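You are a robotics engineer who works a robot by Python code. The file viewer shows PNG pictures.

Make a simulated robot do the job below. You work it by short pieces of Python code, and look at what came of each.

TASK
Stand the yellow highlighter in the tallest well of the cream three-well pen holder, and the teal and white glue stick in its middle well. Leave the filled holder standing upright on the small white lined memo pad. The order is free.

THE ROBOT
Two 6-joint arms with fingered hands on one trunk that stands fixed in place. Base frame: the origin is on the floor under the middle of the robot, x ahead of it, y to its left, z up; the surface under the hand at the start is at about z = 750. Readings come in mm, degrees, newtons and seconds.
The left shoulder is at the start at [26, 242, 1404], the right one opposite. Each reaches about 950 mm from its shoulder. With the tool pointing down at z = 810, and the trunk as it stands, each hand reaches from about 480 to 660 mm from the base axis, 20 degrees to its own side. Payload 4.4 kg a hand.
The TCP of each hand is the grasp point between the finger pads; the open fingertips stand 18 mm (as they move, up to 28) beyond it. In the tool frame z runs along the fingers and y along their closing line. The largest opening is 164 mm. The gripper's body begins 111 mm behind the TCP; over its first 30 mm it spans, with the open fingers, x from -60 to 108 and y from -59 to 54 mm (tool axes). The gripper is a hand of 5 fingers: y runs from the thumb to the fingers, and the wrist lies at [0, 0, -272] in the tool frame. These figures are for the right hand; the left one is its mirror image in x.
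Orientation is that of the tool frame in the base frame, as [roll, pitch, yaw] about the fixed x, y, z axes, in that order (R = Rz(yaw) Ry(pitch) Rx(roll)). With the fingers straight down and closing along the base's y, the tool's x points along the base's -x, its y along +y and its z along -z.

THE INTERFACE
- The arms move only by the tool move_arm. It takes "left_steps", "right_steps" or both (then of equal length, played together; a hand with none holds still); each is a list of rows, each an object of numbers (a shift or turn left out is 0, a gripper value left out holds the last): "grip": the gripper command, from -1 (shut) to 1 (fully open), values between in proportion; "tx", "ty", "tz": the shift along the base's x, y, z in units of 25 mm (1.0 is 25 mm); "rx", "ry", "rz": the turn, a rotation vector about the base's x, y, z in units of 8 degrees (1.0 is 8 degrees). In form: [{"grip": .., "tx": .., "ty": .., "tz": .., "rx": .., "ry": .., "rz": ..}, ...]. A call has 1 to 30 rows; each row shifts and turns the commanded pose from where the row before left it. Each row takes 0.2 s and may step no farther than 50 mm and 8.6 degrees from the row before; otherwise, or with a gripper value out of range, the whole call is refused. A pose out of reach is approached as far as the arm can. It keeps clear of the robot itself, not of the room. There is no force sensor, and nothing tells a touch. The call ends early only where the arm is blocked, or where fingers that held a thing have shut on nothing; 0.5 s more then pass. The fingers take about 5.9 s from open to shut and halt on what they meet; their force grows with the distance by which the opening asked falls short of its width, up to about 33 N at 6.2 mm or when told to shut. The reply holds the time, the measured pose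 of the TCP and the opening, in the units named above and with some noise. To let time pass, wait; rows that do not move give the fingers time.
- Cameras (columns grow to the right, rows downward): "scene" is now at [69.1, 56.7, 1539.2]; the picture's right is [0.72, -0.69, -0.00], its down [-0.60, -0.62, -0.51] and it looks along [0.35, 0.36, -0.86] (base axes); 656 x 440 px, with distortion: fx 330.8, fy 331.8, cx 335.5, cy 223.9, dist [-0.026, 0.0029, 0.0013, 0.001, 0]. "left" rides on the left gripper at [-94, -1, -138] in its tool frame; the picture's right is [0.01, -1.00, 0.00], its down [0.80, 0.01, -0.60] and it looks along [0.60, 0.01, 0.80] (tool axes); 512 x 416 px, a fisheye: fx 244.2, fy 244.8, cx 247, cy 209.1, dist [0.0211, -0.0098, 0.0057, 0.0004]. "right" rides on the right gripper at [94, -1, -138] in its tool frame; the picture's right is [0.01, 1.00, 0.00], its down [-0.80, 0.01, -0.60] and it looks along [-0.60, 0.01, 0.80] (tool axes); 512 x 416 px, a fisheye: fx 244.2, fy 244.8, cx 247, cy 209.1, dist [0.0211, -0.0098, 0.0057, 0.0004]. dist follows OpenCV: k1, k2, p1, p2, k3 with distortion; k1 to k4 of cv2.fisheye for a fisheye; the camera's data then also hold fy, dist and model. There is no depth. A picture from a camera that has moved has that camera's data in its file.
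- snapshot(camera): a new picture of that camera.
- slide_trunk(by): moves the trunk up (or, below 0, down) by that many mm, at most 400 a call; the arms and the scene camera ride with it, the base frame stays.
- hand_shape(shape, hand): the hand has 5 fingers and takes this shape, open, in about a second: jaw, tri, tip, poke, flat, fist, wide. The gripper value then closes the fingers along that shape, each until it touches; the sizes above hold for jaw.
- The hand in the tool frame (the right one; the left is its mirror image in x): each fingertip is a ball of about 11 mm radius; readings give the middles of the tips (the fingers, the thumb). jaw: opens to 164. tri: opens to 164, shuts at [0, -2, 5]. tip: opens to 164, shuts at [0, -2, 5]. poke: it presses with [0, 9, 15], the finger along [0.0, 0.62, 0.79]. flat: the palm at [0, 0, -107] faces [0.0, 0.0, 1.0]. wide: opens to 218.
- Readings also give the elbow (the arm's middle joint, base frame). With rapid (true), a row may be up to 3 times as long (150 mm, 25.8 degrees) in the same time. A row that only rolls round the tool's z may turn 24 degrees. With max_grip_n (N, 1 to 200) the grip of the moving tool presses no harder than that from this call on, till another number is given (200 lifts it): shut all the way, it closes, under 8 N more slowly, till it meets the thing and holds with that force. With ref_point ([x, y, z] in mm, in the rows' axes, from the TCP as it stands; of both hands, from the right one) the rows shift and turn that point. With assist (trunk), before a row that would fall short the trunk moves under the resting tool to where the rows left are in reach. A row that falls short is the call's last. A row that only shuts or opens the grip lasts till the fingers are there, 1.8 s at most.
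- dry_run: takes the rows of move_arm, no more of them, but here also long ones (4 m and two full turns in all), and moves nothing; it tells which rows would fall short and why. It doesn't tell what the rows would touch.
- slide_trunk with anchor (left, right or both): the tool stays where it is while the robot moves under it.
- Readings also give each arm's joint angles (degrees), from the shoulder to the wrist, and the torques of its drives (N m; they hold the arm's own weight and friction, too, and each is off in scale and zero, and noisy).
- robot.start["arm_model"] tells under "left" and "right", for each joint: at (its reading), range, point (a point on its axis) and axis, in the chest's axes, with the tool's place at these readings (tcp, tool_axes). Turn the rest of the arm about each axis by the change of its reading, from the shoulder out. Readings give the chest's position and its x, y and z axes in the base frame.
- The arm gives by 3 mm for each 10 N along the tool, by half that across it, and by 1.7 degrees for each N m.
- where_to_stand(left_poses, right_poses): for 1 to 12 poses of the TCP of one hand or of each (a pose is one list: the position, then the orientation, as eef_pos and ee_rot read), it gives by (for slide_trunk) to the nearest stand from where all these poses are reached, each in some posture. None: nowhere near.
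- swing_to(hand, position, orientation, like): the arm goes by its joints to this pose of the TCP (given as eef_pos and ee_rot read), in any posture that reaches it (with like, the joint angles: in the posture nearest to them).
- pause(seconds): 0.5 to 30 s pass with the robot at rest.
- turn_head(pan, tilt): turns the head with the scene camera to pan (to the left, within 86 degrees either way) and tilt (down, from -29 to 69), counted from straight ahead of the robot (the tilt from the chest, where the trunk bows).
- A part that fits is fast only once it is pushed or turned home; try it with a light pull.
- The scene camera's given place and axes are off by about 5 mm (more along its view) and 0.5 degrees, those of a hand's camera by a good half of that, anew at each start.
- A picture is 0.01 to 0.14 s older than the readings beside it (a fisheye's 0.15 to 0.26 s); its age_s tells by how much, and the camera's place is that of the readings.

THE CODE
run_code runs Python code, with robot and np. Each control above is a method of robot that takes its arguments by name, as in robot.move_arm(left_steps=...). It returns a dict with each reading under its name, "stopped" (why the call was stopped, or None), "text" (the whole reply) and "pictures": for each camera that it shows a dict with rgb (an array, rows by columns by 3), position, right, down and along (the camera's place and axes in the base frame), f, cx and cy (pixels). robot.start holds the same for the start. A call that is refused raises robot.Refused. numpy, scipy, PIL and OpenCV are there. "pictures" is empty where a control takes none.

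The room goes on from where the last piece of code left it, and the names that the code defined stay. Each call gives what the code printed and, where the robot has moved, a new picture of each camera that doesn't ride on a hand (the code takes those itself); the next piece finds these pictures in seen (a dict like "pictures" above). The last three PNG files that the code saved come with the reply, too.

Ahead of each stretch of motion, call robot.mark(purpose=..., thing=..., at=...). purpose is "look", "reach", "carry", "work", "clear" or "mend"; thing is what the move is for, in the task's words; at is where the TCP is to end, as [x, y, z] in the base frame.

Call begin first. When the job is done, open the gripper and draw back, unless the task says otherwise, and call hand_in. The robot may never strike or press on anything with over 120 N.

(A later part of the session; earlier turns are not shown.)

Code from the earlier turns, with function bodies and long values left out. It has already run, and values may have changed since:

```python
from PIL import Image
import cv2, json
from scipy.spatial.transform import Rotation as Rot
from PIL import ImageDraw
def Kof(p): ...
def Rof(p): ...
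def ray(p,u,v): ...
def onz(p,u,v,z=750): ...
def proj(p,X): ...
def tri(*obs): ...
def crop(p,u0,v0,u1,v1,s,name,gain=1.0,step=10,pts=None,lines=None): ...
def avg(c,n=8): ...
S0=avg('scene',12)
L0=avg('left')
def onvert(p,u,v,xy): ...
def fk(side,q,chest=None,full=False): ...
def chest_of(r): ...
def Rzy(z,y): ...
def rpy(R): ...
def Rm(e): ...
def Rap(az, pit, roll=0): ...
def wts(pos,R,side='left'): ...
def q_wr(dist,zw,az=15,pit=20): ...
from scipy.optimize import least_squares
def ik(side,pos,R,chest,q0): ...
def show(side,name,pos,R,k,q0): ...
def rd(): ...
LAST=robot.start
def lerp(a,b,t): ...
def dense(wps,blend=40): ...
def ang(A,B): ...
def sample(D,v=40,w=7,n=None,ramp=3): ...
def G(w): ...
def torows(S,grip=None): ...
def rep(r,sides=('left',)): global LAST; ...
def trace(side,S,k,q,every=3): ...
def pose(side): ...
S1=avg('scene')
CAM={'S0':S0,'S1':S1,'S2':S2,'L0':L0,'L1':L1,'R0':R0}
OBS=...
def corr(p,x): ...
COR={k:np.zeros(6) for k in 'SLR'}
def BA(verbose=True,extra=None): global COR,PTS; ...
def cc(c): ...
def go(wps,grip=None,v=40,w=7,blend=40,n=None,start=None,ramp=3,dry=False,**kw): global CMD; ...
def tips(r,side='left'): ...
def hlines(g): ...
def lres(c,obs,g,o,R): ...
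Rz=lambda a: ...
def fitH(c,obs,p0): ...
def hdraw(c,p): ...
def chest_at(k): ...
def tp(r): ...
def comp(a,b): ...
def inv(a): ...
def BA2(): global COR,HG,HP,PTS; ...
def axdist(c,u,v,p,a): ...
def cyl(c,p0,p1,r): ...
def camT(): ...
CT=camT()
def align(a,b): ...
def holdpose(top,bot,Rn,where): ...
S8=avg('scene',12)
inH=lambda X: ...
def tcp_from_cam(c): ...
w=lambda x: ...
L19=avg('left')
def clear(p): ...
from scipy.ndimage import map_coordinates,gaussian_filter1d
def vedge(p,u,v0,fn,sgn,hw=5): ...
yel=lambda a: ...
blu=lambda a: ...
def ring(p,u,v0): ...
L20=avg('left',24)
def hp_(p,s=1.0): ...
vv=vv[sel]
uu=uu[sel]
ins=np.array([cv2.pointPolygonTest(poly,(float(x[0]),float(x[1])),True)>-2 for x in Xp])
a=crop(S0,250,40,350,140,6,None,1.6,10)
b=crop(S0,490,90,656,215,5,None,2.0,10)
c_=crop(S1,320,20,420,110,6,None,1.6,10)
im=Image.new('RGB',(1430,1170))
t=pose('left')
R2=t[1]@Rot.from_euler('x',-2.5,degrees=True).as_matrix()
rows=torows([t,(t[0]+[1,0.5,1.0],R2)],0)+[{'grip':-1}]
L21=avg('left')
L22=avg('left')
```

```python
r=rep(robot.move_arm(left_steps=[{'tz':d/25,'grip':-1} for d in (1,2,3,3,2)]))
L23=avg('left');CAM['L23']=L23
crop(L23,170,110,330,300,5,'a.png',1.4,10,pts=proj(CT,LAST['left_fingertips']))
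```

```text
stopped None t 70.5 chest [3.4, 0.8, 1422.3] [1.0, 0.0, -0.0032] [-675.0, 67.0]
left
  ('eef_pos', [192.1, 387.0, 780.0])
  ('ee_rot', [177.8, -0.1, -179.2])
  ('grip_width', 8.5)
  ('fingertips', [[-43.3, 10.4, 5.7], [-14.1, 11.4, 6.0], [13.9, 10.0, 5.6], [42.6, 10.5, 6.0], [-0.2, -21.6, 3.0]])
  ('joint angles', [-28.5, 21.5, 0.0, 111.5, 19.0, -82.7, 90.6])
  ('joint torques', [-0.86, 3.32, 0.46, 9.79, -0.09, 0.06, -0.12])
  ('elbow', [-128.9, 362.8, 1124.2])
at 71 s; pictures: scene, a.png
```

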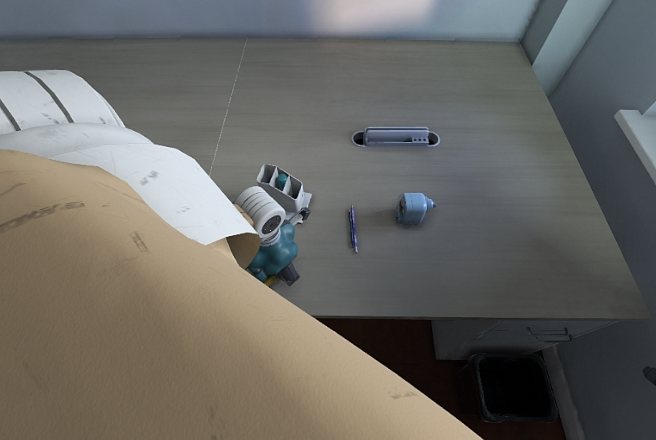

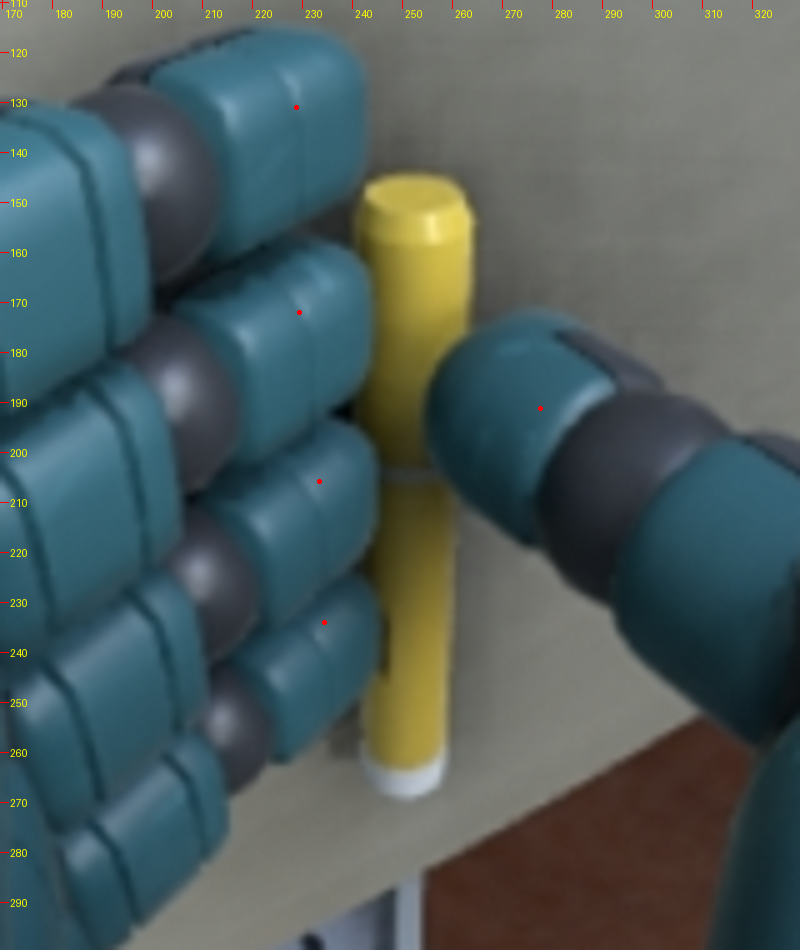

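```python
def sheet(items,name,hw=9,s=10,cols=7,gain=1.3):
    W=2*hw*s;im=Image.new('RGB',(cols*W,((len(items)-1)//cols+1)*W))
    for i,(c,n,u,v) in enumerate(items):
        u0,v0=int(round(u))-hw,int(round(v))-hw
        a=np.pad(CAM[c]['rgb'],((20,20),(20,20),(0,0)))[v0+20:v0+20+2*hw,u0+20:u0+20+2*hw]
        t_=Image.fromarray(np.clip(a*gain,0,255).astype(np.uint8)).resize((W,W),Image.BICUBIC);d=ImageDraw.Draw(t_)
        x,y=(u-u0+.5)*s,(v-v0+.5)*s;d.ellipse([x-1.5,y-1.5,x+1.5,y+1.5],fill='red');d.text((2,2),'%d %s %s'%(i,c,n),fill='yellow');im.paste(t_,((i%cols)*W,(i//cols)*W))
    im.save(name)
items=[]
for c,ns in (('L0','ABCD'),('L6','AD'),('L7','AD'),('L8','AD'),('L9','ABCD'),('L10','B'),('L11','B'),('L12','AB'),('L13','AB'),('L14','AB'),('L15','AB'),('L16','D'),('L17','D'),('L18','D'),('L19','CD'),('L20','D'),('L22','D'),('L23','D')):
    for n in ns:
        u,v=proj(cc(c),PTS['pad'+n])[0]
        if 3<u<509 and 3<v<413: items.append((c,'pad'+n,u,v))
sheet(items,'a.png');print(len(items))
for n,u0,v0,vr,u1,v1 in (('L21',247.5,149.5,212.5,249,277),('L22',250.5,149.5,212.5,251.5,277),('L23',252.5,144.5,204.5,250.5,269)):
    p=CAM[n];a=vedge(p,u0,v0,yel,1,3);b=vedge(p,u1,v1,blu,-1,3);m=ring(p,(u0+u1)/2,vr)
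    def xs(z): return onz(CT,u0,a,z+7)[0],onz(CT,u1,b,z-7.5)[0],onz(CT,u0,m,z-8.3)[0]
    Ls=np.array([xs(z)[1]-xs(z)[0] for z in (-10,100)]);z=np.interp(122.5,Ls,[-10,100])
    print(n,np.round([a,m,b],1),'z tool %.1f'%z,np.array(xs(z)),'tcp z',tcp_from_cam(cc(n))[0].round(1))
```

```text
32
L21 [149.7 212.6 276.9] z tool 12.1 [-24.7  97.8  19. ] tcp z [190.5 387.2 771.7]
L22 [149.6 212.4 277.1] z tool 11.6 [-24.9  97.6  18.4] tcp z [191.2 387.8 770.4]
L23 [144.6 204.7 268.8] z tool 22.5 [-24.3  98.2  19.3] tcp z [191.5 388.1 779.9]
at 71 s; pictures: a.png
```

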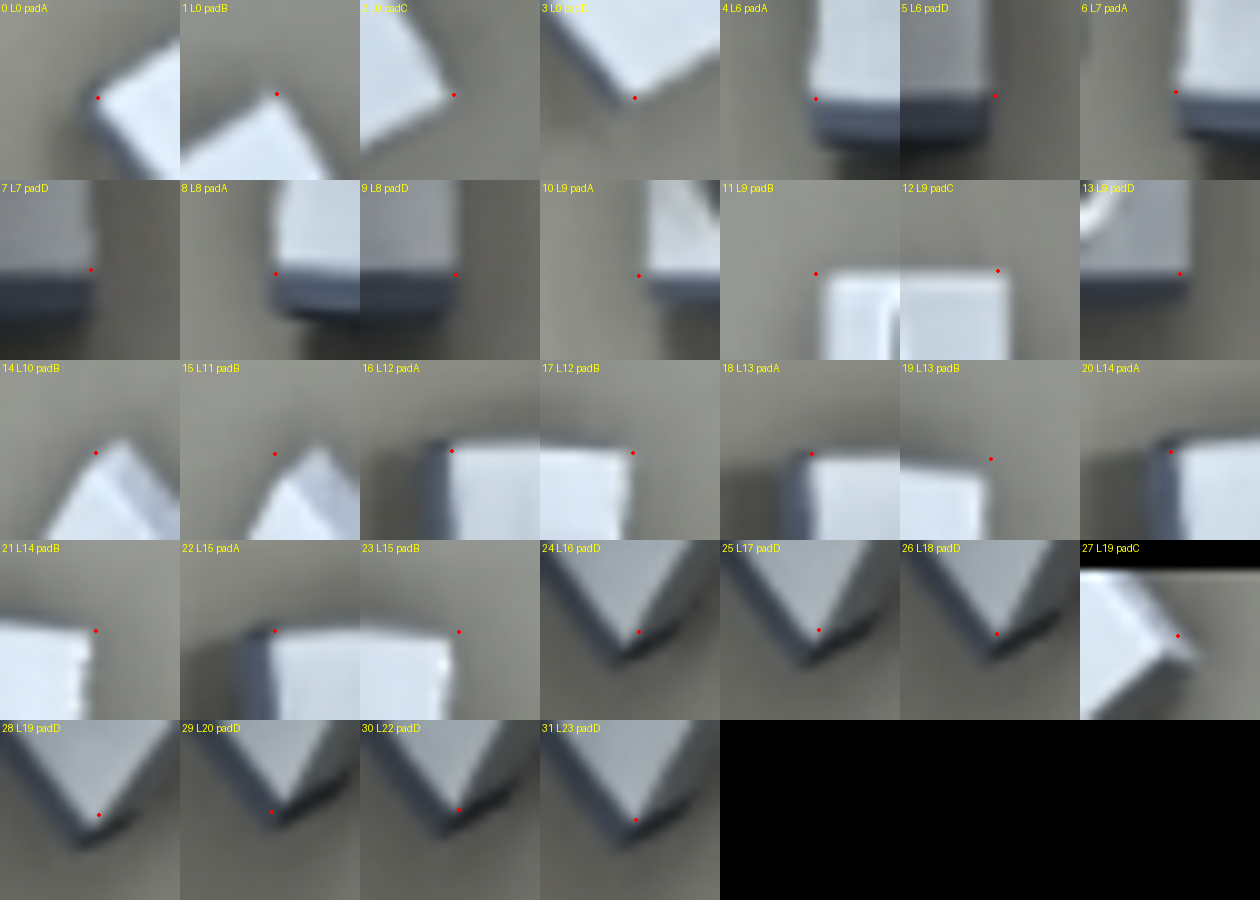

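```python
off=[(-.2,.2),(-.2,-.1),(-.3,0),(0,.1),(-.5,0),(-.7,0),(.3,.2),(.3,.5),(0,-.5),(0,-.1),(.8,0),(1,0),(1,.1),(.9,0),(-.3,1),(1,1.8),(-.1,-.7),(-.2,-.1),(0,.3),(-.3,1.7),(.8,-.5),(-.3,0),(-.3,.2),(-.8,.7),(-1.3,1.8),(-.4,1.6),(0,.8),(-1.2,1.2),(-.8,1.7),(1,-.3),(-.7,.5),(-.4,.6)]
OB={n:[o for o in v if not (n.startswith('pad') and o[0][0]=='L')] for n,v in OBS.items()}
for (c,n,u,v),(du,dv) in zip(items,off): OB[n].append((c,u+du,v+dv))
OB['glue']+=[('L10',247.2,169.3)]
OB['hlend']=[('L15',295.3,248.8),('L0',317.8,211.8),('L9',362,167.5),('S2',222,177),('L16',245.2,141.3),('L17',246.8,158.5)]
OB['hlw']=[('L15',255.7,281.7),('L0',310.2,249.3),('L9',412.5,206),('L16',247.2,251.5),('L17',249,273.3)]
names=list(OB);X0=np.array([tri(*[(cc(c),u,v) for c,u,v in OB[n]])[0] for n in names]);cams=sorted({c for n in names for c,_,_ in OB[n]})
sig=np.r_[[4,4,6,.4,.4,.4],[2.2,2.2,3.3,.22,.22,.22]*2];n1=18+6*len(cams)
def f(x):
    cs={k:x[6*i:6*i+6] for i,k in enumerate('SLR')};dn=x[18:n1].reshape(-1,6);X=x[n1:].reshape(-1,3)
    C={c:corr(CAM[c],cs[c[0]]+dn[i]) for i,c in enumerate(cams)};out=[x[:18]/sig,(dn/[.8,.8,.8,.13,.13,.13]).ravel()]
    for n,Xi in zip(names,X):
        for c,u,v in OB[n]: out.append((proj(C[c],Xi)[0]-[u,v])/0.4)
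    return np.concatenate(out)
s=least_squares(f,np.r_[COR['S'],COR['L'],COR['R'],np.zeros(6*len(cams)),X0.ravel()],x_scale='jac',max_nfev=8)
sd=np.sqrt(np.diag(np.linalg.inv(s.jac.T@s.jac)));print('L',np.round(s.x[6:12],2).tolist(),np.round(sd[6:12],2).tolist(),'old',np.round(COR['L'],2).tolist(),'chi',(s.fun**2).sum(),len(s.fun)-len(s.x))
for i,n in enumerate(names): print(n,s.x[n1+3*i:n1+3*i+3],sd[n1+3*i:n1+3*i+3])
sBA=s
crop(L23,190,150,450,310,5,'a.png',1.4,10)
```

```text
L [1.1, 2.07, -1.57, 0.03, 0.02, -0.17] [0.98, 0.78, 1.16, 0.12, 0.1, 0.12] old [0.99, 2.06, -1.27, 0.08, -0.03, -0.04] chi 50.33612594807987 105
padA [347.9 629.9 759.5] [0.7 1.  1.4]
padB [421.  514.7 758.5] [0.6 1.1 1.3]
padC [332.4 458.4 759.9] [0.7 1.  1.3]
padD [259.1 573.6 760.3] [0.6 1.  1.2]
pen1 [481.4 406.  756.5] [0.8 1.2 1.5]
pen2 [378.7 287.4 755.5] [1.1 1.3 1.8]
glue [418.8 216.1 845.5] [0.9 1.1 1.3]
hlend [215.2 381.3 759.8] [0.7 0.9 1.3]
ridge1 [843.9 418.5 795.4] [1.9 1.6 3.2]
ridge2 [854.5 428.8 795.9] [1.6 1.6 3.1]
hole [816.8 422.1 771.2] [1.7 1.6 3.3]
hole2 [805.  433.3 771.1] [1.7 1.5 3.3]
hlw [ 95.2 380.6 760.8] [1.3 0.9 1.5]
at 71 s; pictures: a.png
```

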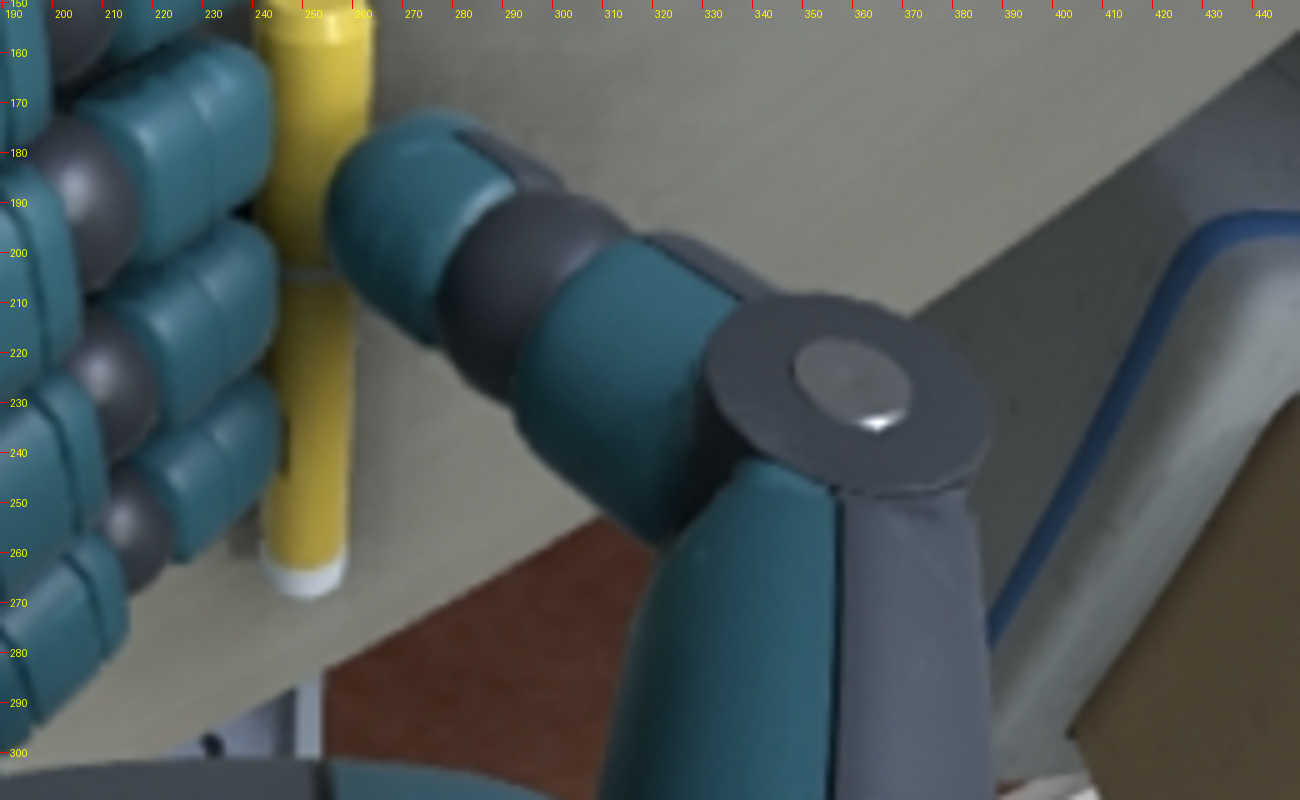

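```python
UU,VV,XD=uu.copy(),vv.copy(),None
c0=cc('L20');n=cv2.fisheye.undistortPoints(np.c_[UU,VV].astype(float)[:,None],Kof(c0),np.array(c0['dist'],float))[:,0]
dd=np.c_[n,np.ones(len(n))]@Rof(c0);XD=c0['position']+dd*((750-c0['position'][2])/dd[:,2])[:,None];XD[ins]=(c0['position']+dd*((758.7-c0['position'][2])/dd[:,2])[:,None])[ins]
def alignD(nme):
    x=np.zeros(6)
    for sg in (2.5,1.0):
        I0=hp_(L20,sg)[VV,UU];I=hp_(CAM[nme],sg)
        def f(x):
            uv=proj(corr(cc(nme),x),XD);return map_coordinates(I,[uv[:,1],uv[:,0]],order=1,mode='nearest')-I0
        s=least_squares(f,x,loss='soft_l1',f_scale=.15,x_scale=[1,1,1,.2,.2,.2]);x=s.x
    c=corr(cc(nme),x);t1=tcp_from_cam(c);print(nme,'tcp',t1[0],np.array(rpy(t1[1])),'read',tcp_from_cam(cc(nme))[0],'corr',np.corrcoef(s.fun+I0,I0)[0,1].round(2));return c
AC={n:alignD(n) for n in ('L16','L17','L18','L20','L21','L22','L23')}
for n,a,b in (('L16',(245.2,141.3),(247.2,251.5)),('L17',(246.8,158.5),(249,273.3)),('L18',(244.2,158.5),(247.8,273)),('L20',(247,151),(249,268.5)),('L21',(247.7,154),(249,271)),('L22',(250.6,154),(251.7,271)),('L23',(252.5,148.3),(250.5,263))):
    print(n,onz(AC[n],*a,758.5),onz(AC[n],*b,758))
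for n,uvs in (('L23',((255,283),(305,255),(380,207),(440,163))),): print([onz(AC[n],u,v,750) for u,v in uvs])
```

```text
L16 tcp [192.5 376.9 795.8] [ 175.5    0.  -179.8] read [191.4 378.4 798. ] corr 0.91
L17 tcp [194.8 380.6 769.5] [ 176.     0.2 -179.7] read [193.6 380.8 772.6] corr 0.92
L18 tcp [194.1 381.8 769. ] [ 175.5    0.2 -179.6] read [193.5 381.1 771.3] corr 0.92
L20 tcp [189.9 386.1 770.6] [ 179.9   -0.  -179.6] read [189.8 386.1 770.6] corr 1.0
L21 tcp [191.3 386.1 768.7] [ 178.     0.1 -179.2] read [190.5 387.2 771.7] corr 0.94
L22 tcp [191.1 387.  768.9] [ 177.9    0.1 -179.1] read [191.2 387.8 770.4] corr 0.92
L23 tcp [191.9 387.1 778.5] [ 177.9    0.1 -179.1] read [191.5 388.1 779.9] corr 0.9
L16 [216.5 380.7 758.5] [ 95.2 380.2 758. ]
L17 [216.4 381.  758.5] [ 94.3 379.8 758. ]
L18 [215.9 384.1 758.5] [ 94.7 382.1 758. ]
L20 [216.5 385.7 758.5] [ 95.  384.5 758. ]
L21 [216.6 385.7 758.5] [ 95.2 384.  758. ]
L22 [216.4 384.8 758.5] [ 95.  382.3 758. ]
L23 [217.3 383.8 758.5] [ 96.4 383.8 758. ]
[array([ 51.4, 378.2, 750. ]), array([100.8, 328.1, 750. ]), array([163.8, 265.2, 750. ]), array([214.5, 214.6, 750. ])]
at 71 s; pictures: none, as the robot has not moved
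```

```python
Rx=lambda a:Rot.from_euler('x',a,degrees=True).as_matrix()
tA=tcp_from_cam(AC['L23'])
E1=onz(AC['L23'],252.5,148.3,758.5);E2=onz(AC['L23'],250.5,263,758.2);ax=(E1-E2)/np.linalg.norm(E1-E2);haz=np.degrees(np.arctan2(ax[1],ax[0]))
P0=E1-23*ax
def hand_at(P,az,roll,zt,yt=-0.5):
    R=Rap(az,90)@Rx(-roll);return np.array(P)-R@np.array([0,yt,zt]),R
for azf in (-70,-80,-90):
    a=np.radians(-azf);e={-70:0,-80:-1.5,-90:-3.5}[azf];rho=(P0[0]+P0[1]-429.1-e*1.414)/(1-np.cos(a)+np.sin(a))
    arc=lambda th:P0+np.array([-rho+rho*np.cos(np.radians(th)),rho*np.sin(np.radians(th)),0])
    D=dense([tA,hand_at(P0,haz,2.5,10.5)])+[hand_at(arc(th),th,2.5,10.5) for th in np.linspace(haz,azf,30)]
    D+=[hand_at(arc(azf),azf,2.5+25.5*s_,10.5-6.2*s_) for s_ in np.linspace(0,1,10)]
    D+=dense([D[-1],(D[-1][0]+[20,20,60],D[-1][1])])
    S=sample(D,v=25,w=8,ramp=1);print(azf,rho,arc(azf),len(S),robot.dry_run(left_steps=torows(S))['text'])
    trace('left',S,chest_of(LAST),np.array(LAST['left_joint angles']),4)
crop(L23,0,0,512,416,2,'a.png',1.4,50)
```

```text
-70 93.26110606871836 [132.9 296.2 758.4] 17 left hand would fall short: row 13 (row 13: the arm would meet the robot's body; short by 2.0 mm and 8.0 degrees; the last pose is in reach with the trunk moved by 50.0 mm; with assist the robot looks for a place from which the rows are in reach)
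left fingertips at the last pose, as now bent (base frame): [[176.0, 279.0, 824.0], [166.0, 307.0, 824.0], [156.0, 333.0, 824.0], [146.0, 360.0, 824.0], [134.0, 310.0, 813.0]]
 0 [191.9 387.1 778.5]  [-27.1  21.6   0.  109.5  19.4 -82.4  90.3] err 0.0 elbow [-127.9  360.7 1121.5] wrist [ 191.7  377.  1050.2]
 4 [184.4 342.  769. ]  [-29.2  11.7   0.  111.4  10.6 -82.   59.3] err 0.0 elbow [-140.1  300.6 1108.8] wrist [ 179.1  331.4 1040.6]
 8 [152.3 305.9 769. ]  [-35.4   3.9   0.  115.2   5.5 -79.3  24.8] err 0.0 elbow [-171.8  248.  1118.6] wrist [ 142.4  299.5 1040.6]
12 [131.4 295.6 764.7]  [-50.1  -5.9   0.  115.8   1.3 -49.8   2.1] err 0.0 elbow [-231.   171.9 1167.4] wrist [  47.4  265.1 1021.5]
16 [151.5 315.6 822.5]  [-55.   -5.3   0.  124.1   3.7 -44.7   0.6] err 0.0 elbow [-252.8  168.9 1188.9] wrist [  31.6  272.  1062.6]
-80 83.43919798159241 [125.3 301.6 758.4] 18 every row is in reach
left fingertips at the last pose, as now bent (base frame): [[161.0, 281.0, 823.0], [156.0, 310.0, 824.0], [151.0, 337.0, 824.0], [146.0, 366.0, 824.0], [126.0, 319.0, 813.0]]
 0 [191.9 387.1 778.5]  [-27.1  21.6   0.  109.5  19.4 -82.4  90.3] err 0.0 elbow [-127.9  360.7 1121.5] wrist [ 191.7  377.  1050.2]
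 4 [185.  345.6 769. ]  [-29.1  12.5   0.  111.1  11.3 -81.8  59. ] err 0.0 elbow [-139.5  305.5 1109.6] wrist [ 179.6  335.1 1040.6]
 8 [155.3 313.2 769. ]  [-34.8   5.8   0.  114.7   7.  -79.4  24.5] err 0.0 elbow [-169.7  259.7 1118.1] wrist [ 145.3  306.9 1040.6]
12 [124.2 301.4 766.8]  [-45.9   1.1   0.  117.2   6.9 -63.   -3.5] err 0.0 elbow [-222.9  219.3 1153.6] wrist [  73.3  292.5 1033.8]
16 [136.6 314.2 800.9]  [-55.5   0.7   0.  119.5  13.4 -39.7 -10. ] err 0.0 elbow [-264.8  203.6 1194.7] wrist [  10.9  292.  1041. ]
17 [143.8 321.4 822.5]  [-55.7   2.9   0.  123.5  13.1 -43.1  -7.1] err 0.0 elbow [-268.8  216.5 1197.8] wrist [  18.1  299.2 1062.6]
-90 76.97485119174573 [117.3 306.8 758.4] 19 every row is in reach
left fingertips at the last pose, as now bent (base frame): [[146.0, 284.0, 823.0], [146.0, 313.0, 824.0], [146.0, 341.0, 824.0], [146.0, 370.0, 824.0], [118.0, 327.0, 813.0]]
 0 [191.9 387.1 778.5]  [-27.1  21.6   0.  109.5  19.4 -82.4  90.3] err 0.0 elbow [-127.9  360.7 1121.5] wrist [ 191.7  377.  1050.2]
 4 [185.4 347.9 769. ]  [-29.   13.    0.  111.   11.7 -81.7  58.6] err 0.0 elbow [-139.1  308.6 1110.1] wrist [ 179.9  337.5 1040.6]
 8 [157.1 317.9 769. ]  [-34.4   7.    0.  114.5   8.  -79.4  24.1] err 0.0 elbow [-168.4  267.2 1118.1] wrist [ 147.   311.8 1040.6]
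12 [117.4 306.8 768.9]  [-40.9   5.2   0.  116.9   8.8 -75.5  -9.8] err 0.0 elbow [-202.4  249.8 1138. ] wrist [ 105.4  306.9 1040.6]
16 [121.1 312.2 778.5]  [-55.2   5.6   0.  114.2  24.3 -35.6 -23.7] err 0.0 elbow [-269.4  233.3 1197.8] wrist [  -6.5  312.2 1018.6]
18 [135.7 326.8 822.5]  [-56.2  10.8   0.  122.4  22.7 -41.3 -15.7] err 0.0 elbow [-277.8  263.  1209.6] wrist [   8.2  326.9 1062.6]
at 71 s; pictures: scene, a.png
```

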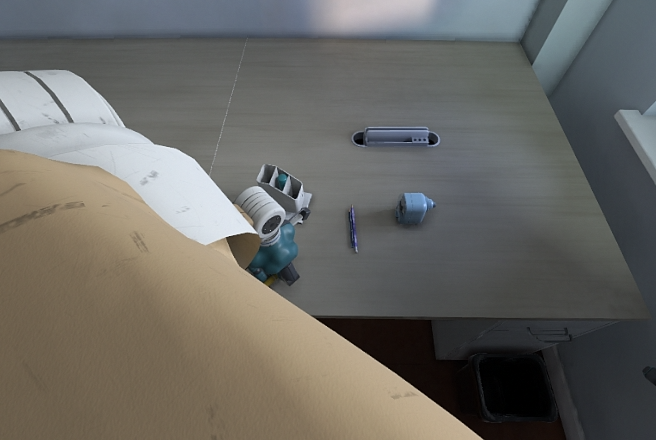

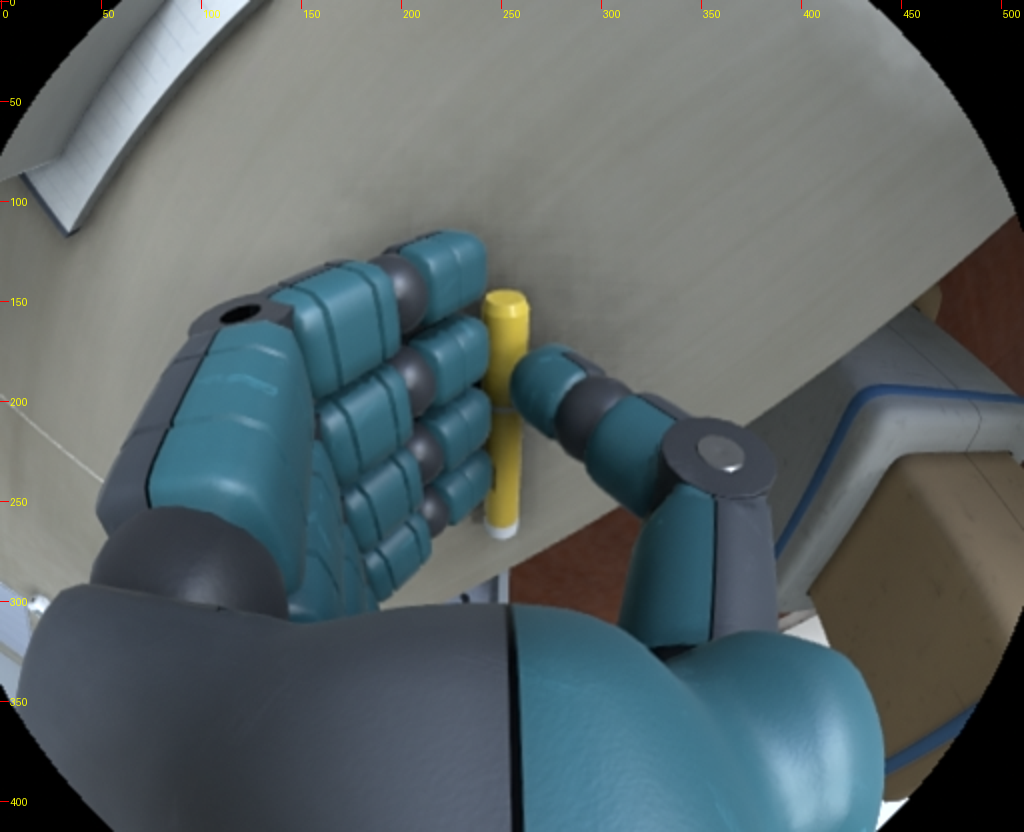

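```python
robot.mark(purpose='mend',thing='yellow highlighter',at=[105,322,771])
rows=[{'grip':G(26),'ty':-1.5/25,'tx':1.2/25},{'grip':G(26),'ty':-1.5/25,'tx':1.2/25}]+[{'grip':G(26),'tz':-d/25} for d in (1,2.4,3,2.6,1.8)]
r=robot.move_arm(left_steps=rows+[{'grip':-1},{'grip':-1},{'grip':-1}],max_grip_n=9);rep(r)
L24=avg('left');CAM['L24']=L24;AC['L24']=alignD('L24')
crop(L24,170,110,330,300,5,'a.png',1.4,10,pts=proj(CT,LAST['left_fingertips']))
```

```text
stopped None t 74.1 chest [3.3, 0.2, 1422.3] [1.0, 0.0, -0.0031] [-675.0, 67.0]
left
  ('eef_pos', [194.1, 383.6, 771.6])
  ('ee_rot', [178.0, 0.0, -179.2])
  ('grip_width', 10.1)
  ('fingertips', [[-42.9, 13.5, 7.1], [-14.6, 13.2, 7.4], [12.9, 13.4, 6.9], [43.3, 12.5, 7.0], [0.0, -22.9, 3.0]])
  ('joint angles', [-27.8, 20.2, 0.0, 109.7, 18.1, -81.7, 89.7])
  ('joint torques', [-2.31, 3.13, 0.26, 8.46, -0.11, -0.1, -0.04])
  ('elbow', [-124.4, 355.6, 1118.8])
L24 tcp [194.9 383.3 769. ] [ 178.1   -0.  -179.2] read [193.7 384.7 770.6] corr 0.9
at 74 s; pictures: scene, a.png
```

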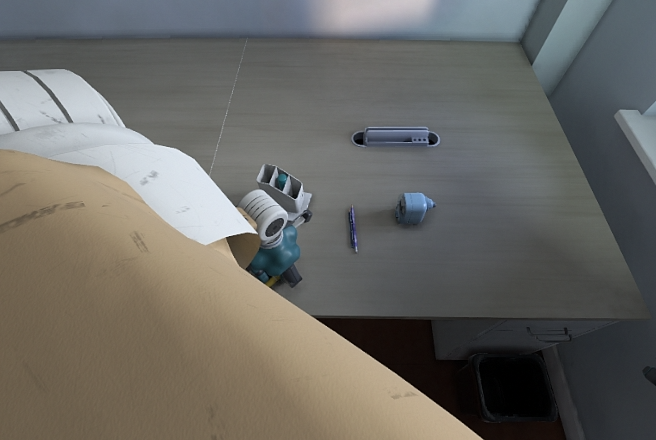

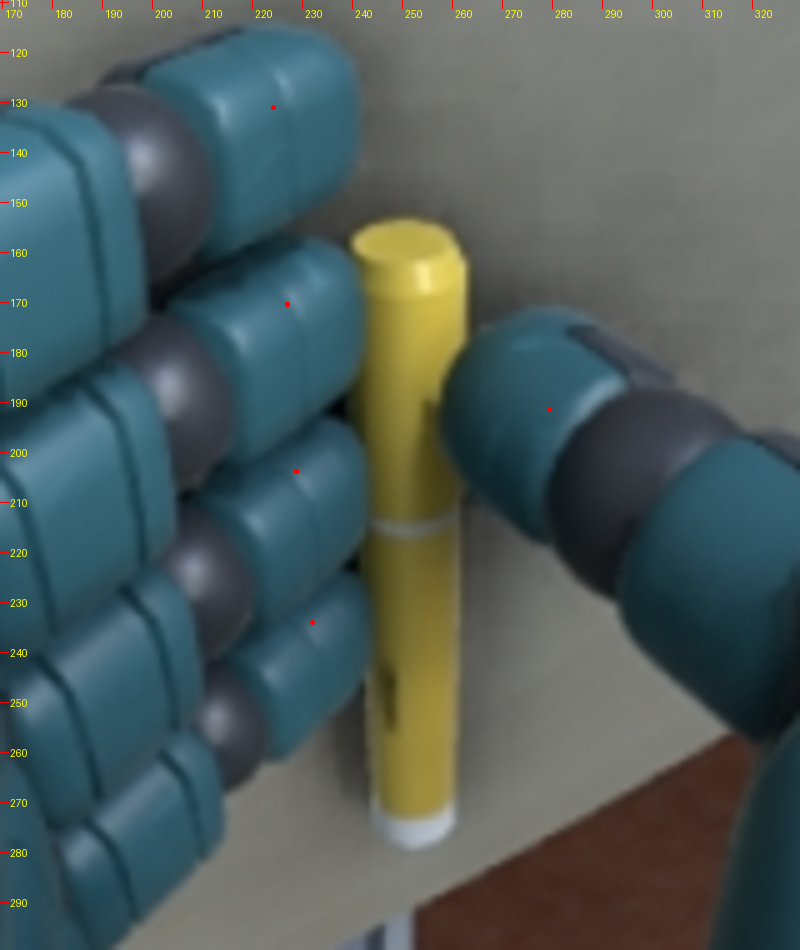

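```python
tA=tcp_from_cam(AC['L24']);yt=-2.6;zt=10.6
P0=tA[0]+tA[1]@np.array([0,yt,zt]);az0=0.8;azf=-80;rho=83
Pf=np.array([105.,322.,P0[2]])
arc0=lambda th:P0+np.array([-rho+rho*np.cos(np.radians(th-az0)),rho*np.sin(np.radians(th-az0)),0])
arc=lambda th:arc0(th)+(Pf-arc0(azf))*(th-az0)/(azf-az0)
D=[tA]+[hand_at(arc(th),th,1.9,zt,yt) for th in np.linspace(az0,-55,30)[1:]]
S=sample(D,v=12,w=6.5);rows=torows(S)
d=robot.dry_run(left_steps=rows)['text'];assert d.startswith('every');r=rep(robot.move_arm(left_steps=rows));CMD=S[-1];print(CMD[0])
L25=avg('left');CAM['L25']=L25
crop(L25,130,60,400,310,4,'a.png',1.4,10,pts=proj(CT,LAST['left_fingertips']))
```

```text
stopped None t 76.7 chest [2.8, -1.9, 1421.7] [1.0, 0.0, -0.0027] [-675.0, 67.0]
left
  ('eef_pos', [145.1, 329.3, 772.5])
  ('ee_rot', [177.6, 0.0, 124.9])
  ('grip_width', 10.2)
  ('fingertips', [[-42.9, 13.5, 7.1], [-14.6, 13.2, 7.4], [12.9, 13.4, 6.9], [43.3, 12.5, 7.0], [0.0, -22.9, 3.0]])
  ('joint angles', [-37.2, 8.9, 0.0, 116.2, 9.6, -78.1, 28.2])
  ('joint torques', [-6.53, 0.17, 0.51, 7.6, 0.05, 0.0, -0.09])
  ('elbow', [-177.8, 280.1, 1126.7])
[146.5 329.5 769. ]
at 77 s; pictures: scene, a.png
```

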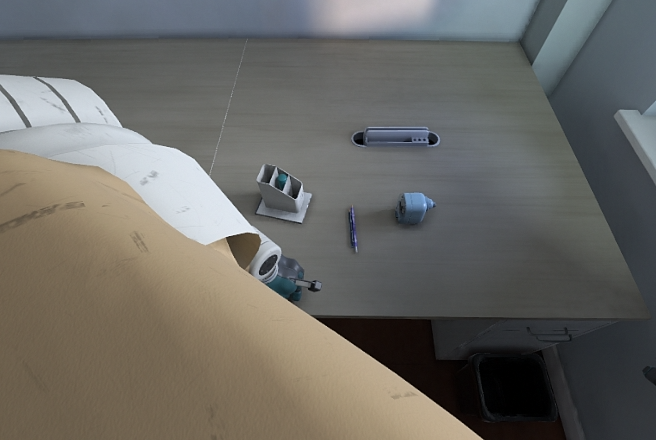

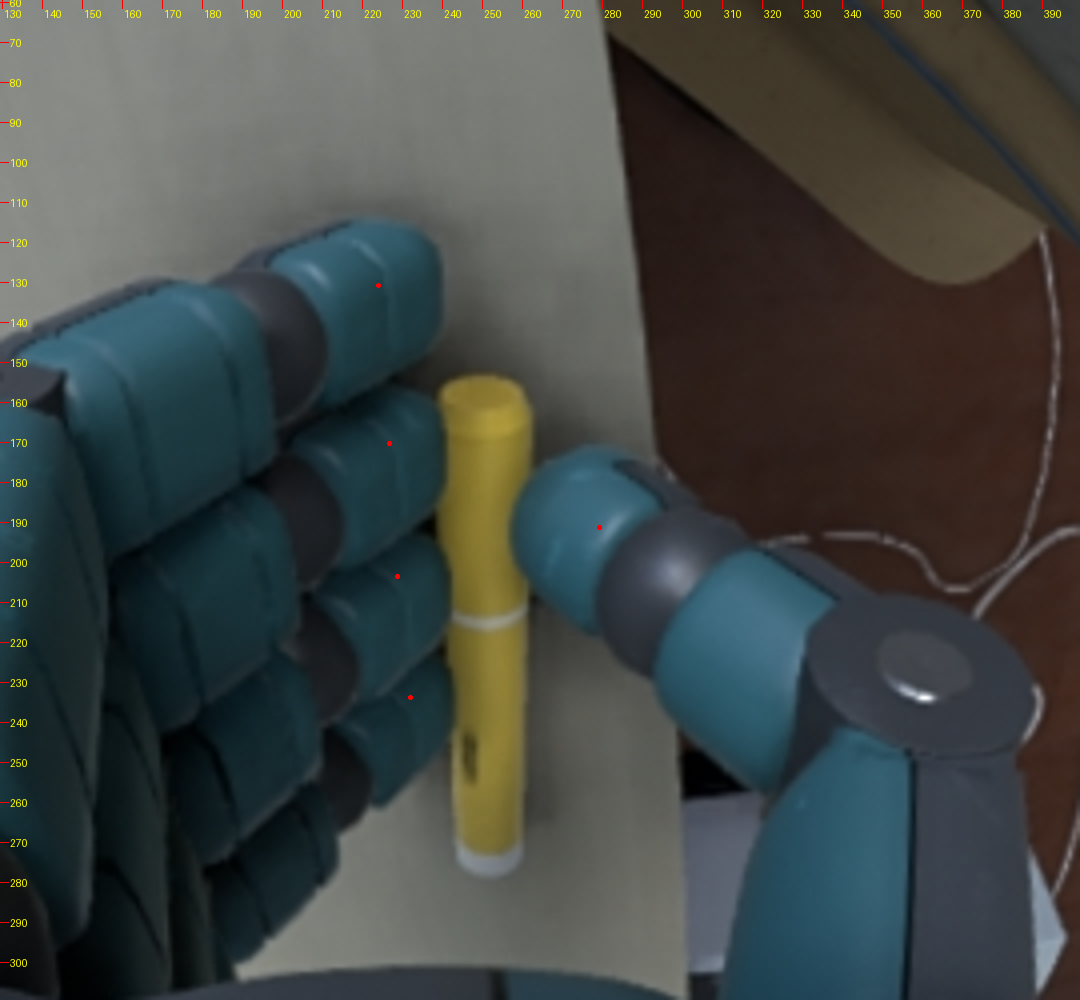

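```python
def uedge(p,u0,v,sgn=-1,hw=6,ch=1):
    us=np.arange(u0-hw,u0+hw,.1);pr=np.mean([map_coordinates(p['rgb'][...,ch],[us*0+v+d,us],order=3) for d in (-1,0,1)],0)
    return us[np.argmax(sgn*gaussian_filter1d(pr,6,order=1))]
def hlz(p,u0,v0,u1,v1,Lh=121.3):
    a=vedge(p,u0,v0,lambda a:a[...,0]-a[...,2]*.5,1,3);b=vedge(p,u1,v1,blu,-1,3)
    xs=lambda z:(onz(CT,u0,a,z+7)[0],onz(CT,u1,b,z-7.5)[0])
    Ls=np.array([xs(z)[1]-xs(z)[0] for z in (-10,100)]);z=np.interp(Lh,Ls,[-10,100]);print('edges',round(a,1),round(b,1),'z',round(z,1),np.array(xs(z)));return z
hlz(L24,250.5,153.5,252,279);hlz(L25,250,153.5,251.5,279)
c=cc('L25');t=tcp_from_cam(c);P=t[0]+t[1]@np.array([0,yt,10.8]);zd=P[2]-8.5
Ed=np.array([onz(c,uedge(L25,u,v),v,zd) for u,v in ((284,90),(288,120),(292.5,160),(299.5,252))]);print(Ed,Ed[:,0]+Ed[:,1],P)
ES=(Ed[:,0]+Ed[:,1])[1:].mean()
Pf=np.array([106.,ES-2.5-106,P[2]])
End=hand_at(Pf,-80,1.9,10.8,yt)
S=sample(dense([(t[0],CMD[1]),End]),v=8,w=5);rows=torows(S)
d=robot.dry_run(left_steps=rows)['text'];assert d.startswith('every');r=rep(robot.move_arm(left_steps=rows));CMD=S[-1];print(CMD[0])
L26=avg('left');CAM['L26']=L26
crop(L26,170,90,350,310,5,'a.png',1.6,10,pts=proj(CT,LAST['left_fingertips']))
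```

```text
edges 153.5 279.0 z 10.2 [-22.6  98.7]
edges 153.4 278.4 z 11.2 [-22.2  99.1]
[[163.1 262.9 751.6]
 [148.7 277.5 751.6]
 [127.4 298.7 751.6]
 [ 59.6 367.  751.6]] [426.  426.2 426.1 426.6] [142.3 330.  760.1]
stopped None t 78.6 chest [2.4, -2.0, 1421.6] [1.0, 0.0, -0.0025] [-675.0, 67.0]
left
  ('eef_pos', [107.6, 315.6, 771.8])
  ('ee_rot', [177.6, -0.3, 99.6])
  ('grip_width', 8.5)
  ('fingertips', [[-42.9, 13.5, 7.1], [-14.6, 13.2, 7.4], [12.9, 13.4, 6.9], [43.3, 12.5, 7.0], [0.3, -22.7, 3.8]])
  ('joint angles', [-43.2, 6.2, 0.0, 118.3, 9.0, -74.5, 0.0])
  ('joint torques', [-9.25, 0.09, 0.39, 9.18, 0.06, 0.05, -0.1])
  ('elbow', [-209.4, 259.0, 1148.9])
[108.2 318.2 771. ]
at 79 s; pictures: scene, a.png
```

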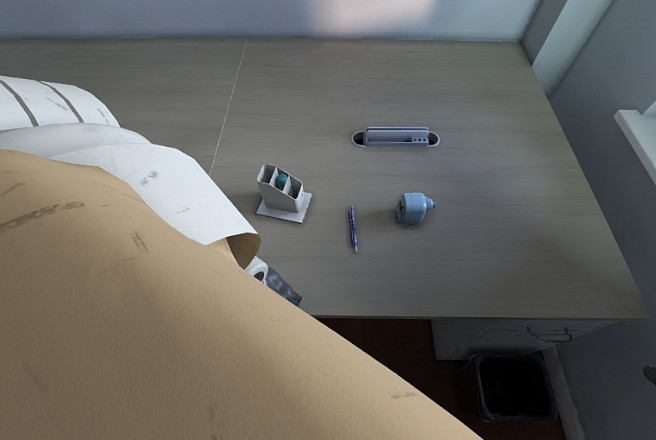

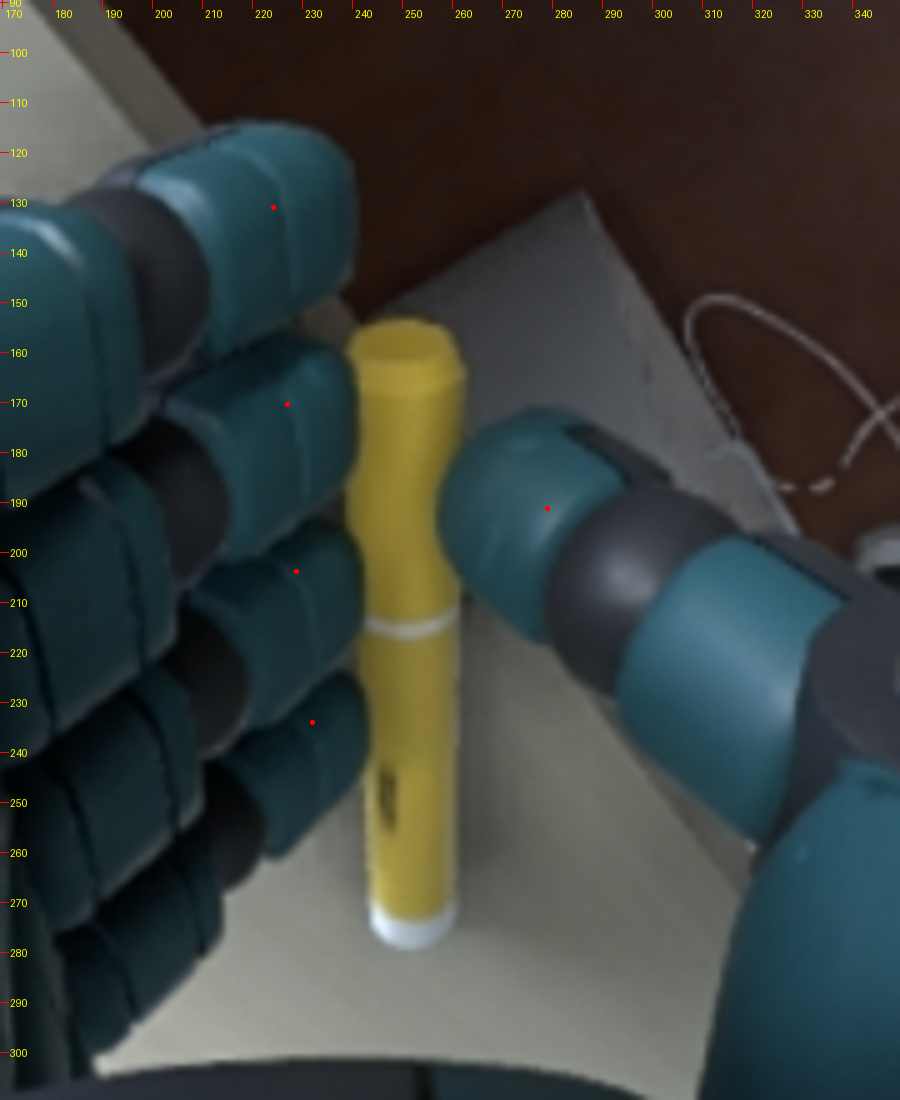

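```python
z_=hlz(L26,249.5,153.5,251.5,279)
c=cc('L26');t=tcp_from_cam(c);print(t[0],rpy(t[1]))
ht=onz(CT,249.5,158,10.6);hb=onz(CT,252,273,10.8);print(ht,hb)
P=t[0]+t[1]@np.array([0,np.interp(0,[ht[0],hb[0]],[ht[1],hb[1]]),10.6]);zd=P[2]-8.5
Ed=np.array([onz(c,u,v,zd) for u,v in ((180,98),(195,116),(270,210.5),(290,235),(312,263))]);es=(Ed[:,0]+Ed[:,1]);print(es)
ES=es.mean();ins_=lambda X:(X[0]+X[1]-ES)/1.414
print('station',ins_(P),'com',ins_(t[0]+t[1]@(ht+hb)/2))
azh=np.degrees(np.arctan2(*(t[1]@(ht-hb))[[1,0]]));print(azh)
r0=-np.degrees(np.arcsin(-t[1][2,1]));print(r0)
D=[t,hand_at(P,azh,r0,10.6,-0.3)]+[hand_at(P,azh,r0+(29-r0)*s_,10.6-6.3*s_**1.3,-0.3) for s_ in np.linspace(0,1,12)[1:]]
S=[t,lerp(t,D[1],.3),lerp(t,D[1],.7)]+sample(D[1:],v=8,w=4.5)
for p in S[::2]+[S[-1]]:
    th=p[0]+p[1]@np.array([0,-25.5,3]);th2=p[0]+p[1]@np.array([0,-21,3]);fi=p[0]+p[1]@np.array([14,22.5,7]);print(p[0],'thumb',round(ins_(th),1),round(th[2]-zd,1),'shut',round(ins_(th2),1),'finger h',round(fi[2]-zd,1))
print(len(S),robot.dry_run(left_steps=torows(S,23))['text'])
crop(L26,250,190,330,290,9,'a.png',2.0,10,lines=[proj(c,[[x,ES-x,zd] for x in np.linspace(0,150,30)])])
```

```text
edges 153.4 279.2 z 9.7 [-22.8  98.5]
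[106.1 317.2 771.9] [177.60387769387737, -0.34609298923492937, 99.62282516770145]
[-22.1  -2.2  10.6] [99.7 -4.  10.8]
[422.1 422.5 426.1 426.2 427. ]
station -2.6884389093595074 com 19.315005321956022
-79.55985290879705
2.3960785668773292
[106.1 317.2 771.9] thumb -21.7 15.1 shut -18.0 finger h 13.2
[104.5 317.  771.8] thumb -23.1 15.1 shut -19.4 finger h 13.1
[103.6 316.9 771.6] thumb -23.8 14.2 shut -20.1 finger h 13.5
[102.6 316.7 770.1] thumb -24.0 9.5 shut -20.4 finger h 15.0
[102.  316.6 767.7] thumb -23.3 3.5 shut -19.8 finger h 16.2
[102.1 316.6 765.5] thumb -21.8 -1.6 shut -18.5 finger h 17.0
[102.2 316.6 765.1] thumb -21.4 -2.6 shut -18.1 finger h 17.2
12 every row is in reach
left fingertips at the last pose, as now bent (base frame): [[126.0, 277.0, 764.0], [121.0, 306.0, 764.0], [116.0, 333.0, 764.0], [111.0, 362.0, 763.0], [86.0, 313.0, 750.0]]
at 79 s; pictures: scene, a.png
```

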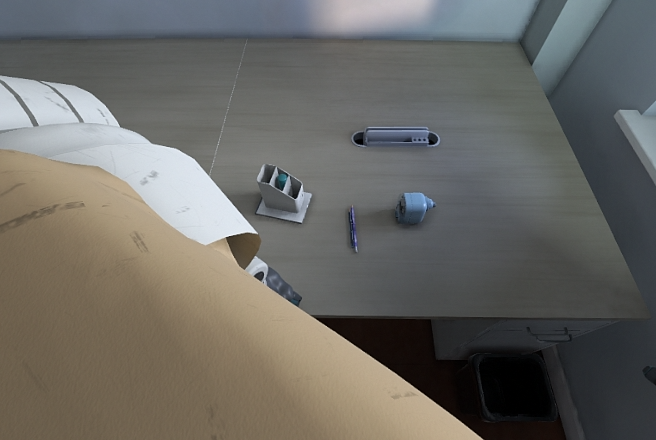

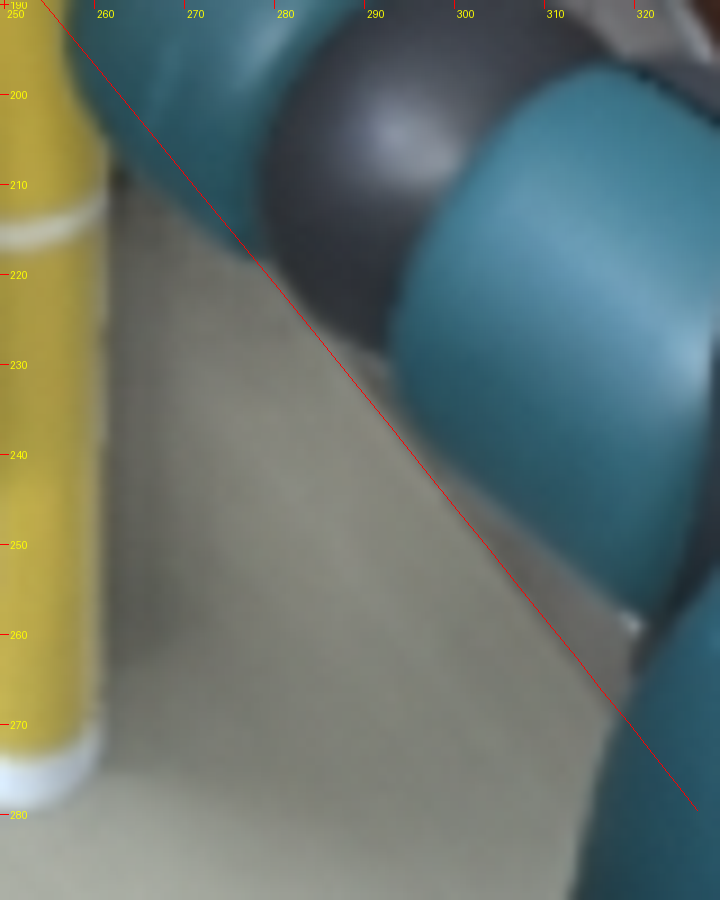

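```python
L26=avg('left',24);CAM['L26']=L26
g_=L26['rgb'];e_=np.clip((g_-30)*5,0,255)
a=crop(e_,250,190,330,300,7,None,1,10,pts=np.concatenate([proj(c,[[x,s_-x,zd] for x in np.linspace(20,100,7)]) for s_ in (422,426,431)]))
b=crop(L26,110,20,230,130,7,None,2.0,10,pts=np.concatenate([proj(c,[[x,s_-x,zd] for x in np.linspace(140,220,7)]) for s_ in (422,426,431)]))
im=Image.new('RGB',(1400,770));im.paste(a,(0,0));im.paste(b,(560,0));im.save('a.png')
```

```text
at 79 s; pictures: a.png
```

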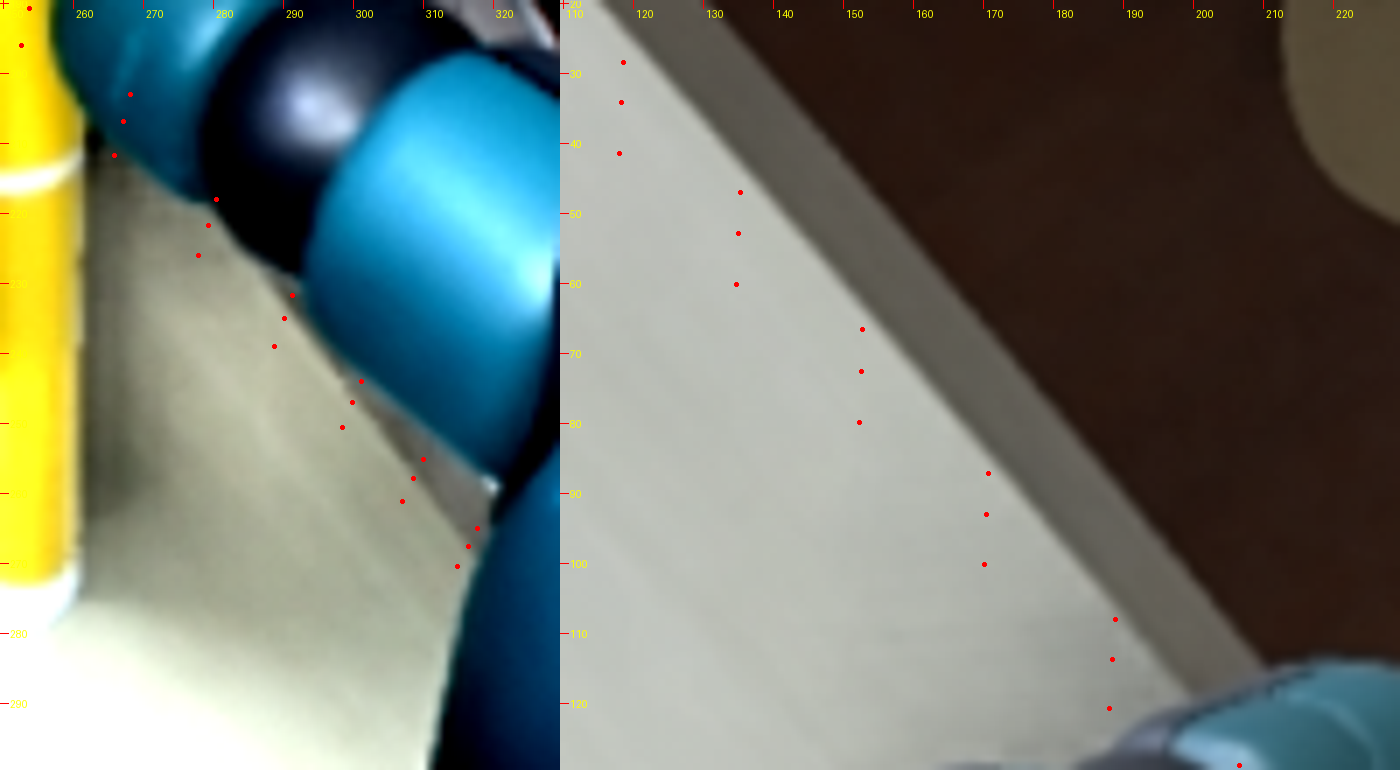

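```python
r=rep(robot.move_arm(left_steps=torows(S,23)));CMD=S[-1];print(CMD[0])
L27=avg('left',12);CAM['L27']=L27
crop(L27,170,90,350,310,5,'a.png',1.6,10,pts=proj(CT,LAST['left_fingertips']),lines=cyl(CT,[-22.3,-.3,4.3],[99,-.3,4.3],8.5))
```

```text
stopped None t 81.1 chest [1.4, -2.9, 1421.9] [1.0, 0.0, -0.0018] [-675.0, 67.0]
left
  ('eef_pos', [104.4, 316.3, 763.5])
  ('ee_rot', [151.1, 0.1, 100.7])
  ('grip_width', 22.9)
  ('fingertips', [[-43.1, 23.6, 7.0], [-13.9, 23.1, 6.9], [14.0, 23.0, 6.7], [42.6, 23.1, 6.6], [0.4, -26.2, 3.2]])
  ('joint angles', [-57.7, 0.6, 0.0, 111.5, 18.3, -28.9, -15.2])
  ('joint torques', [-14.0, -0.24, 0.53, 9.6, 0.22, 1.11, -0.08])
  ('elbow', [-268.0, 205.0, 1205.3])
[102.2 316.6 765.1]
at 81 s; pictures: scene, a.png
```

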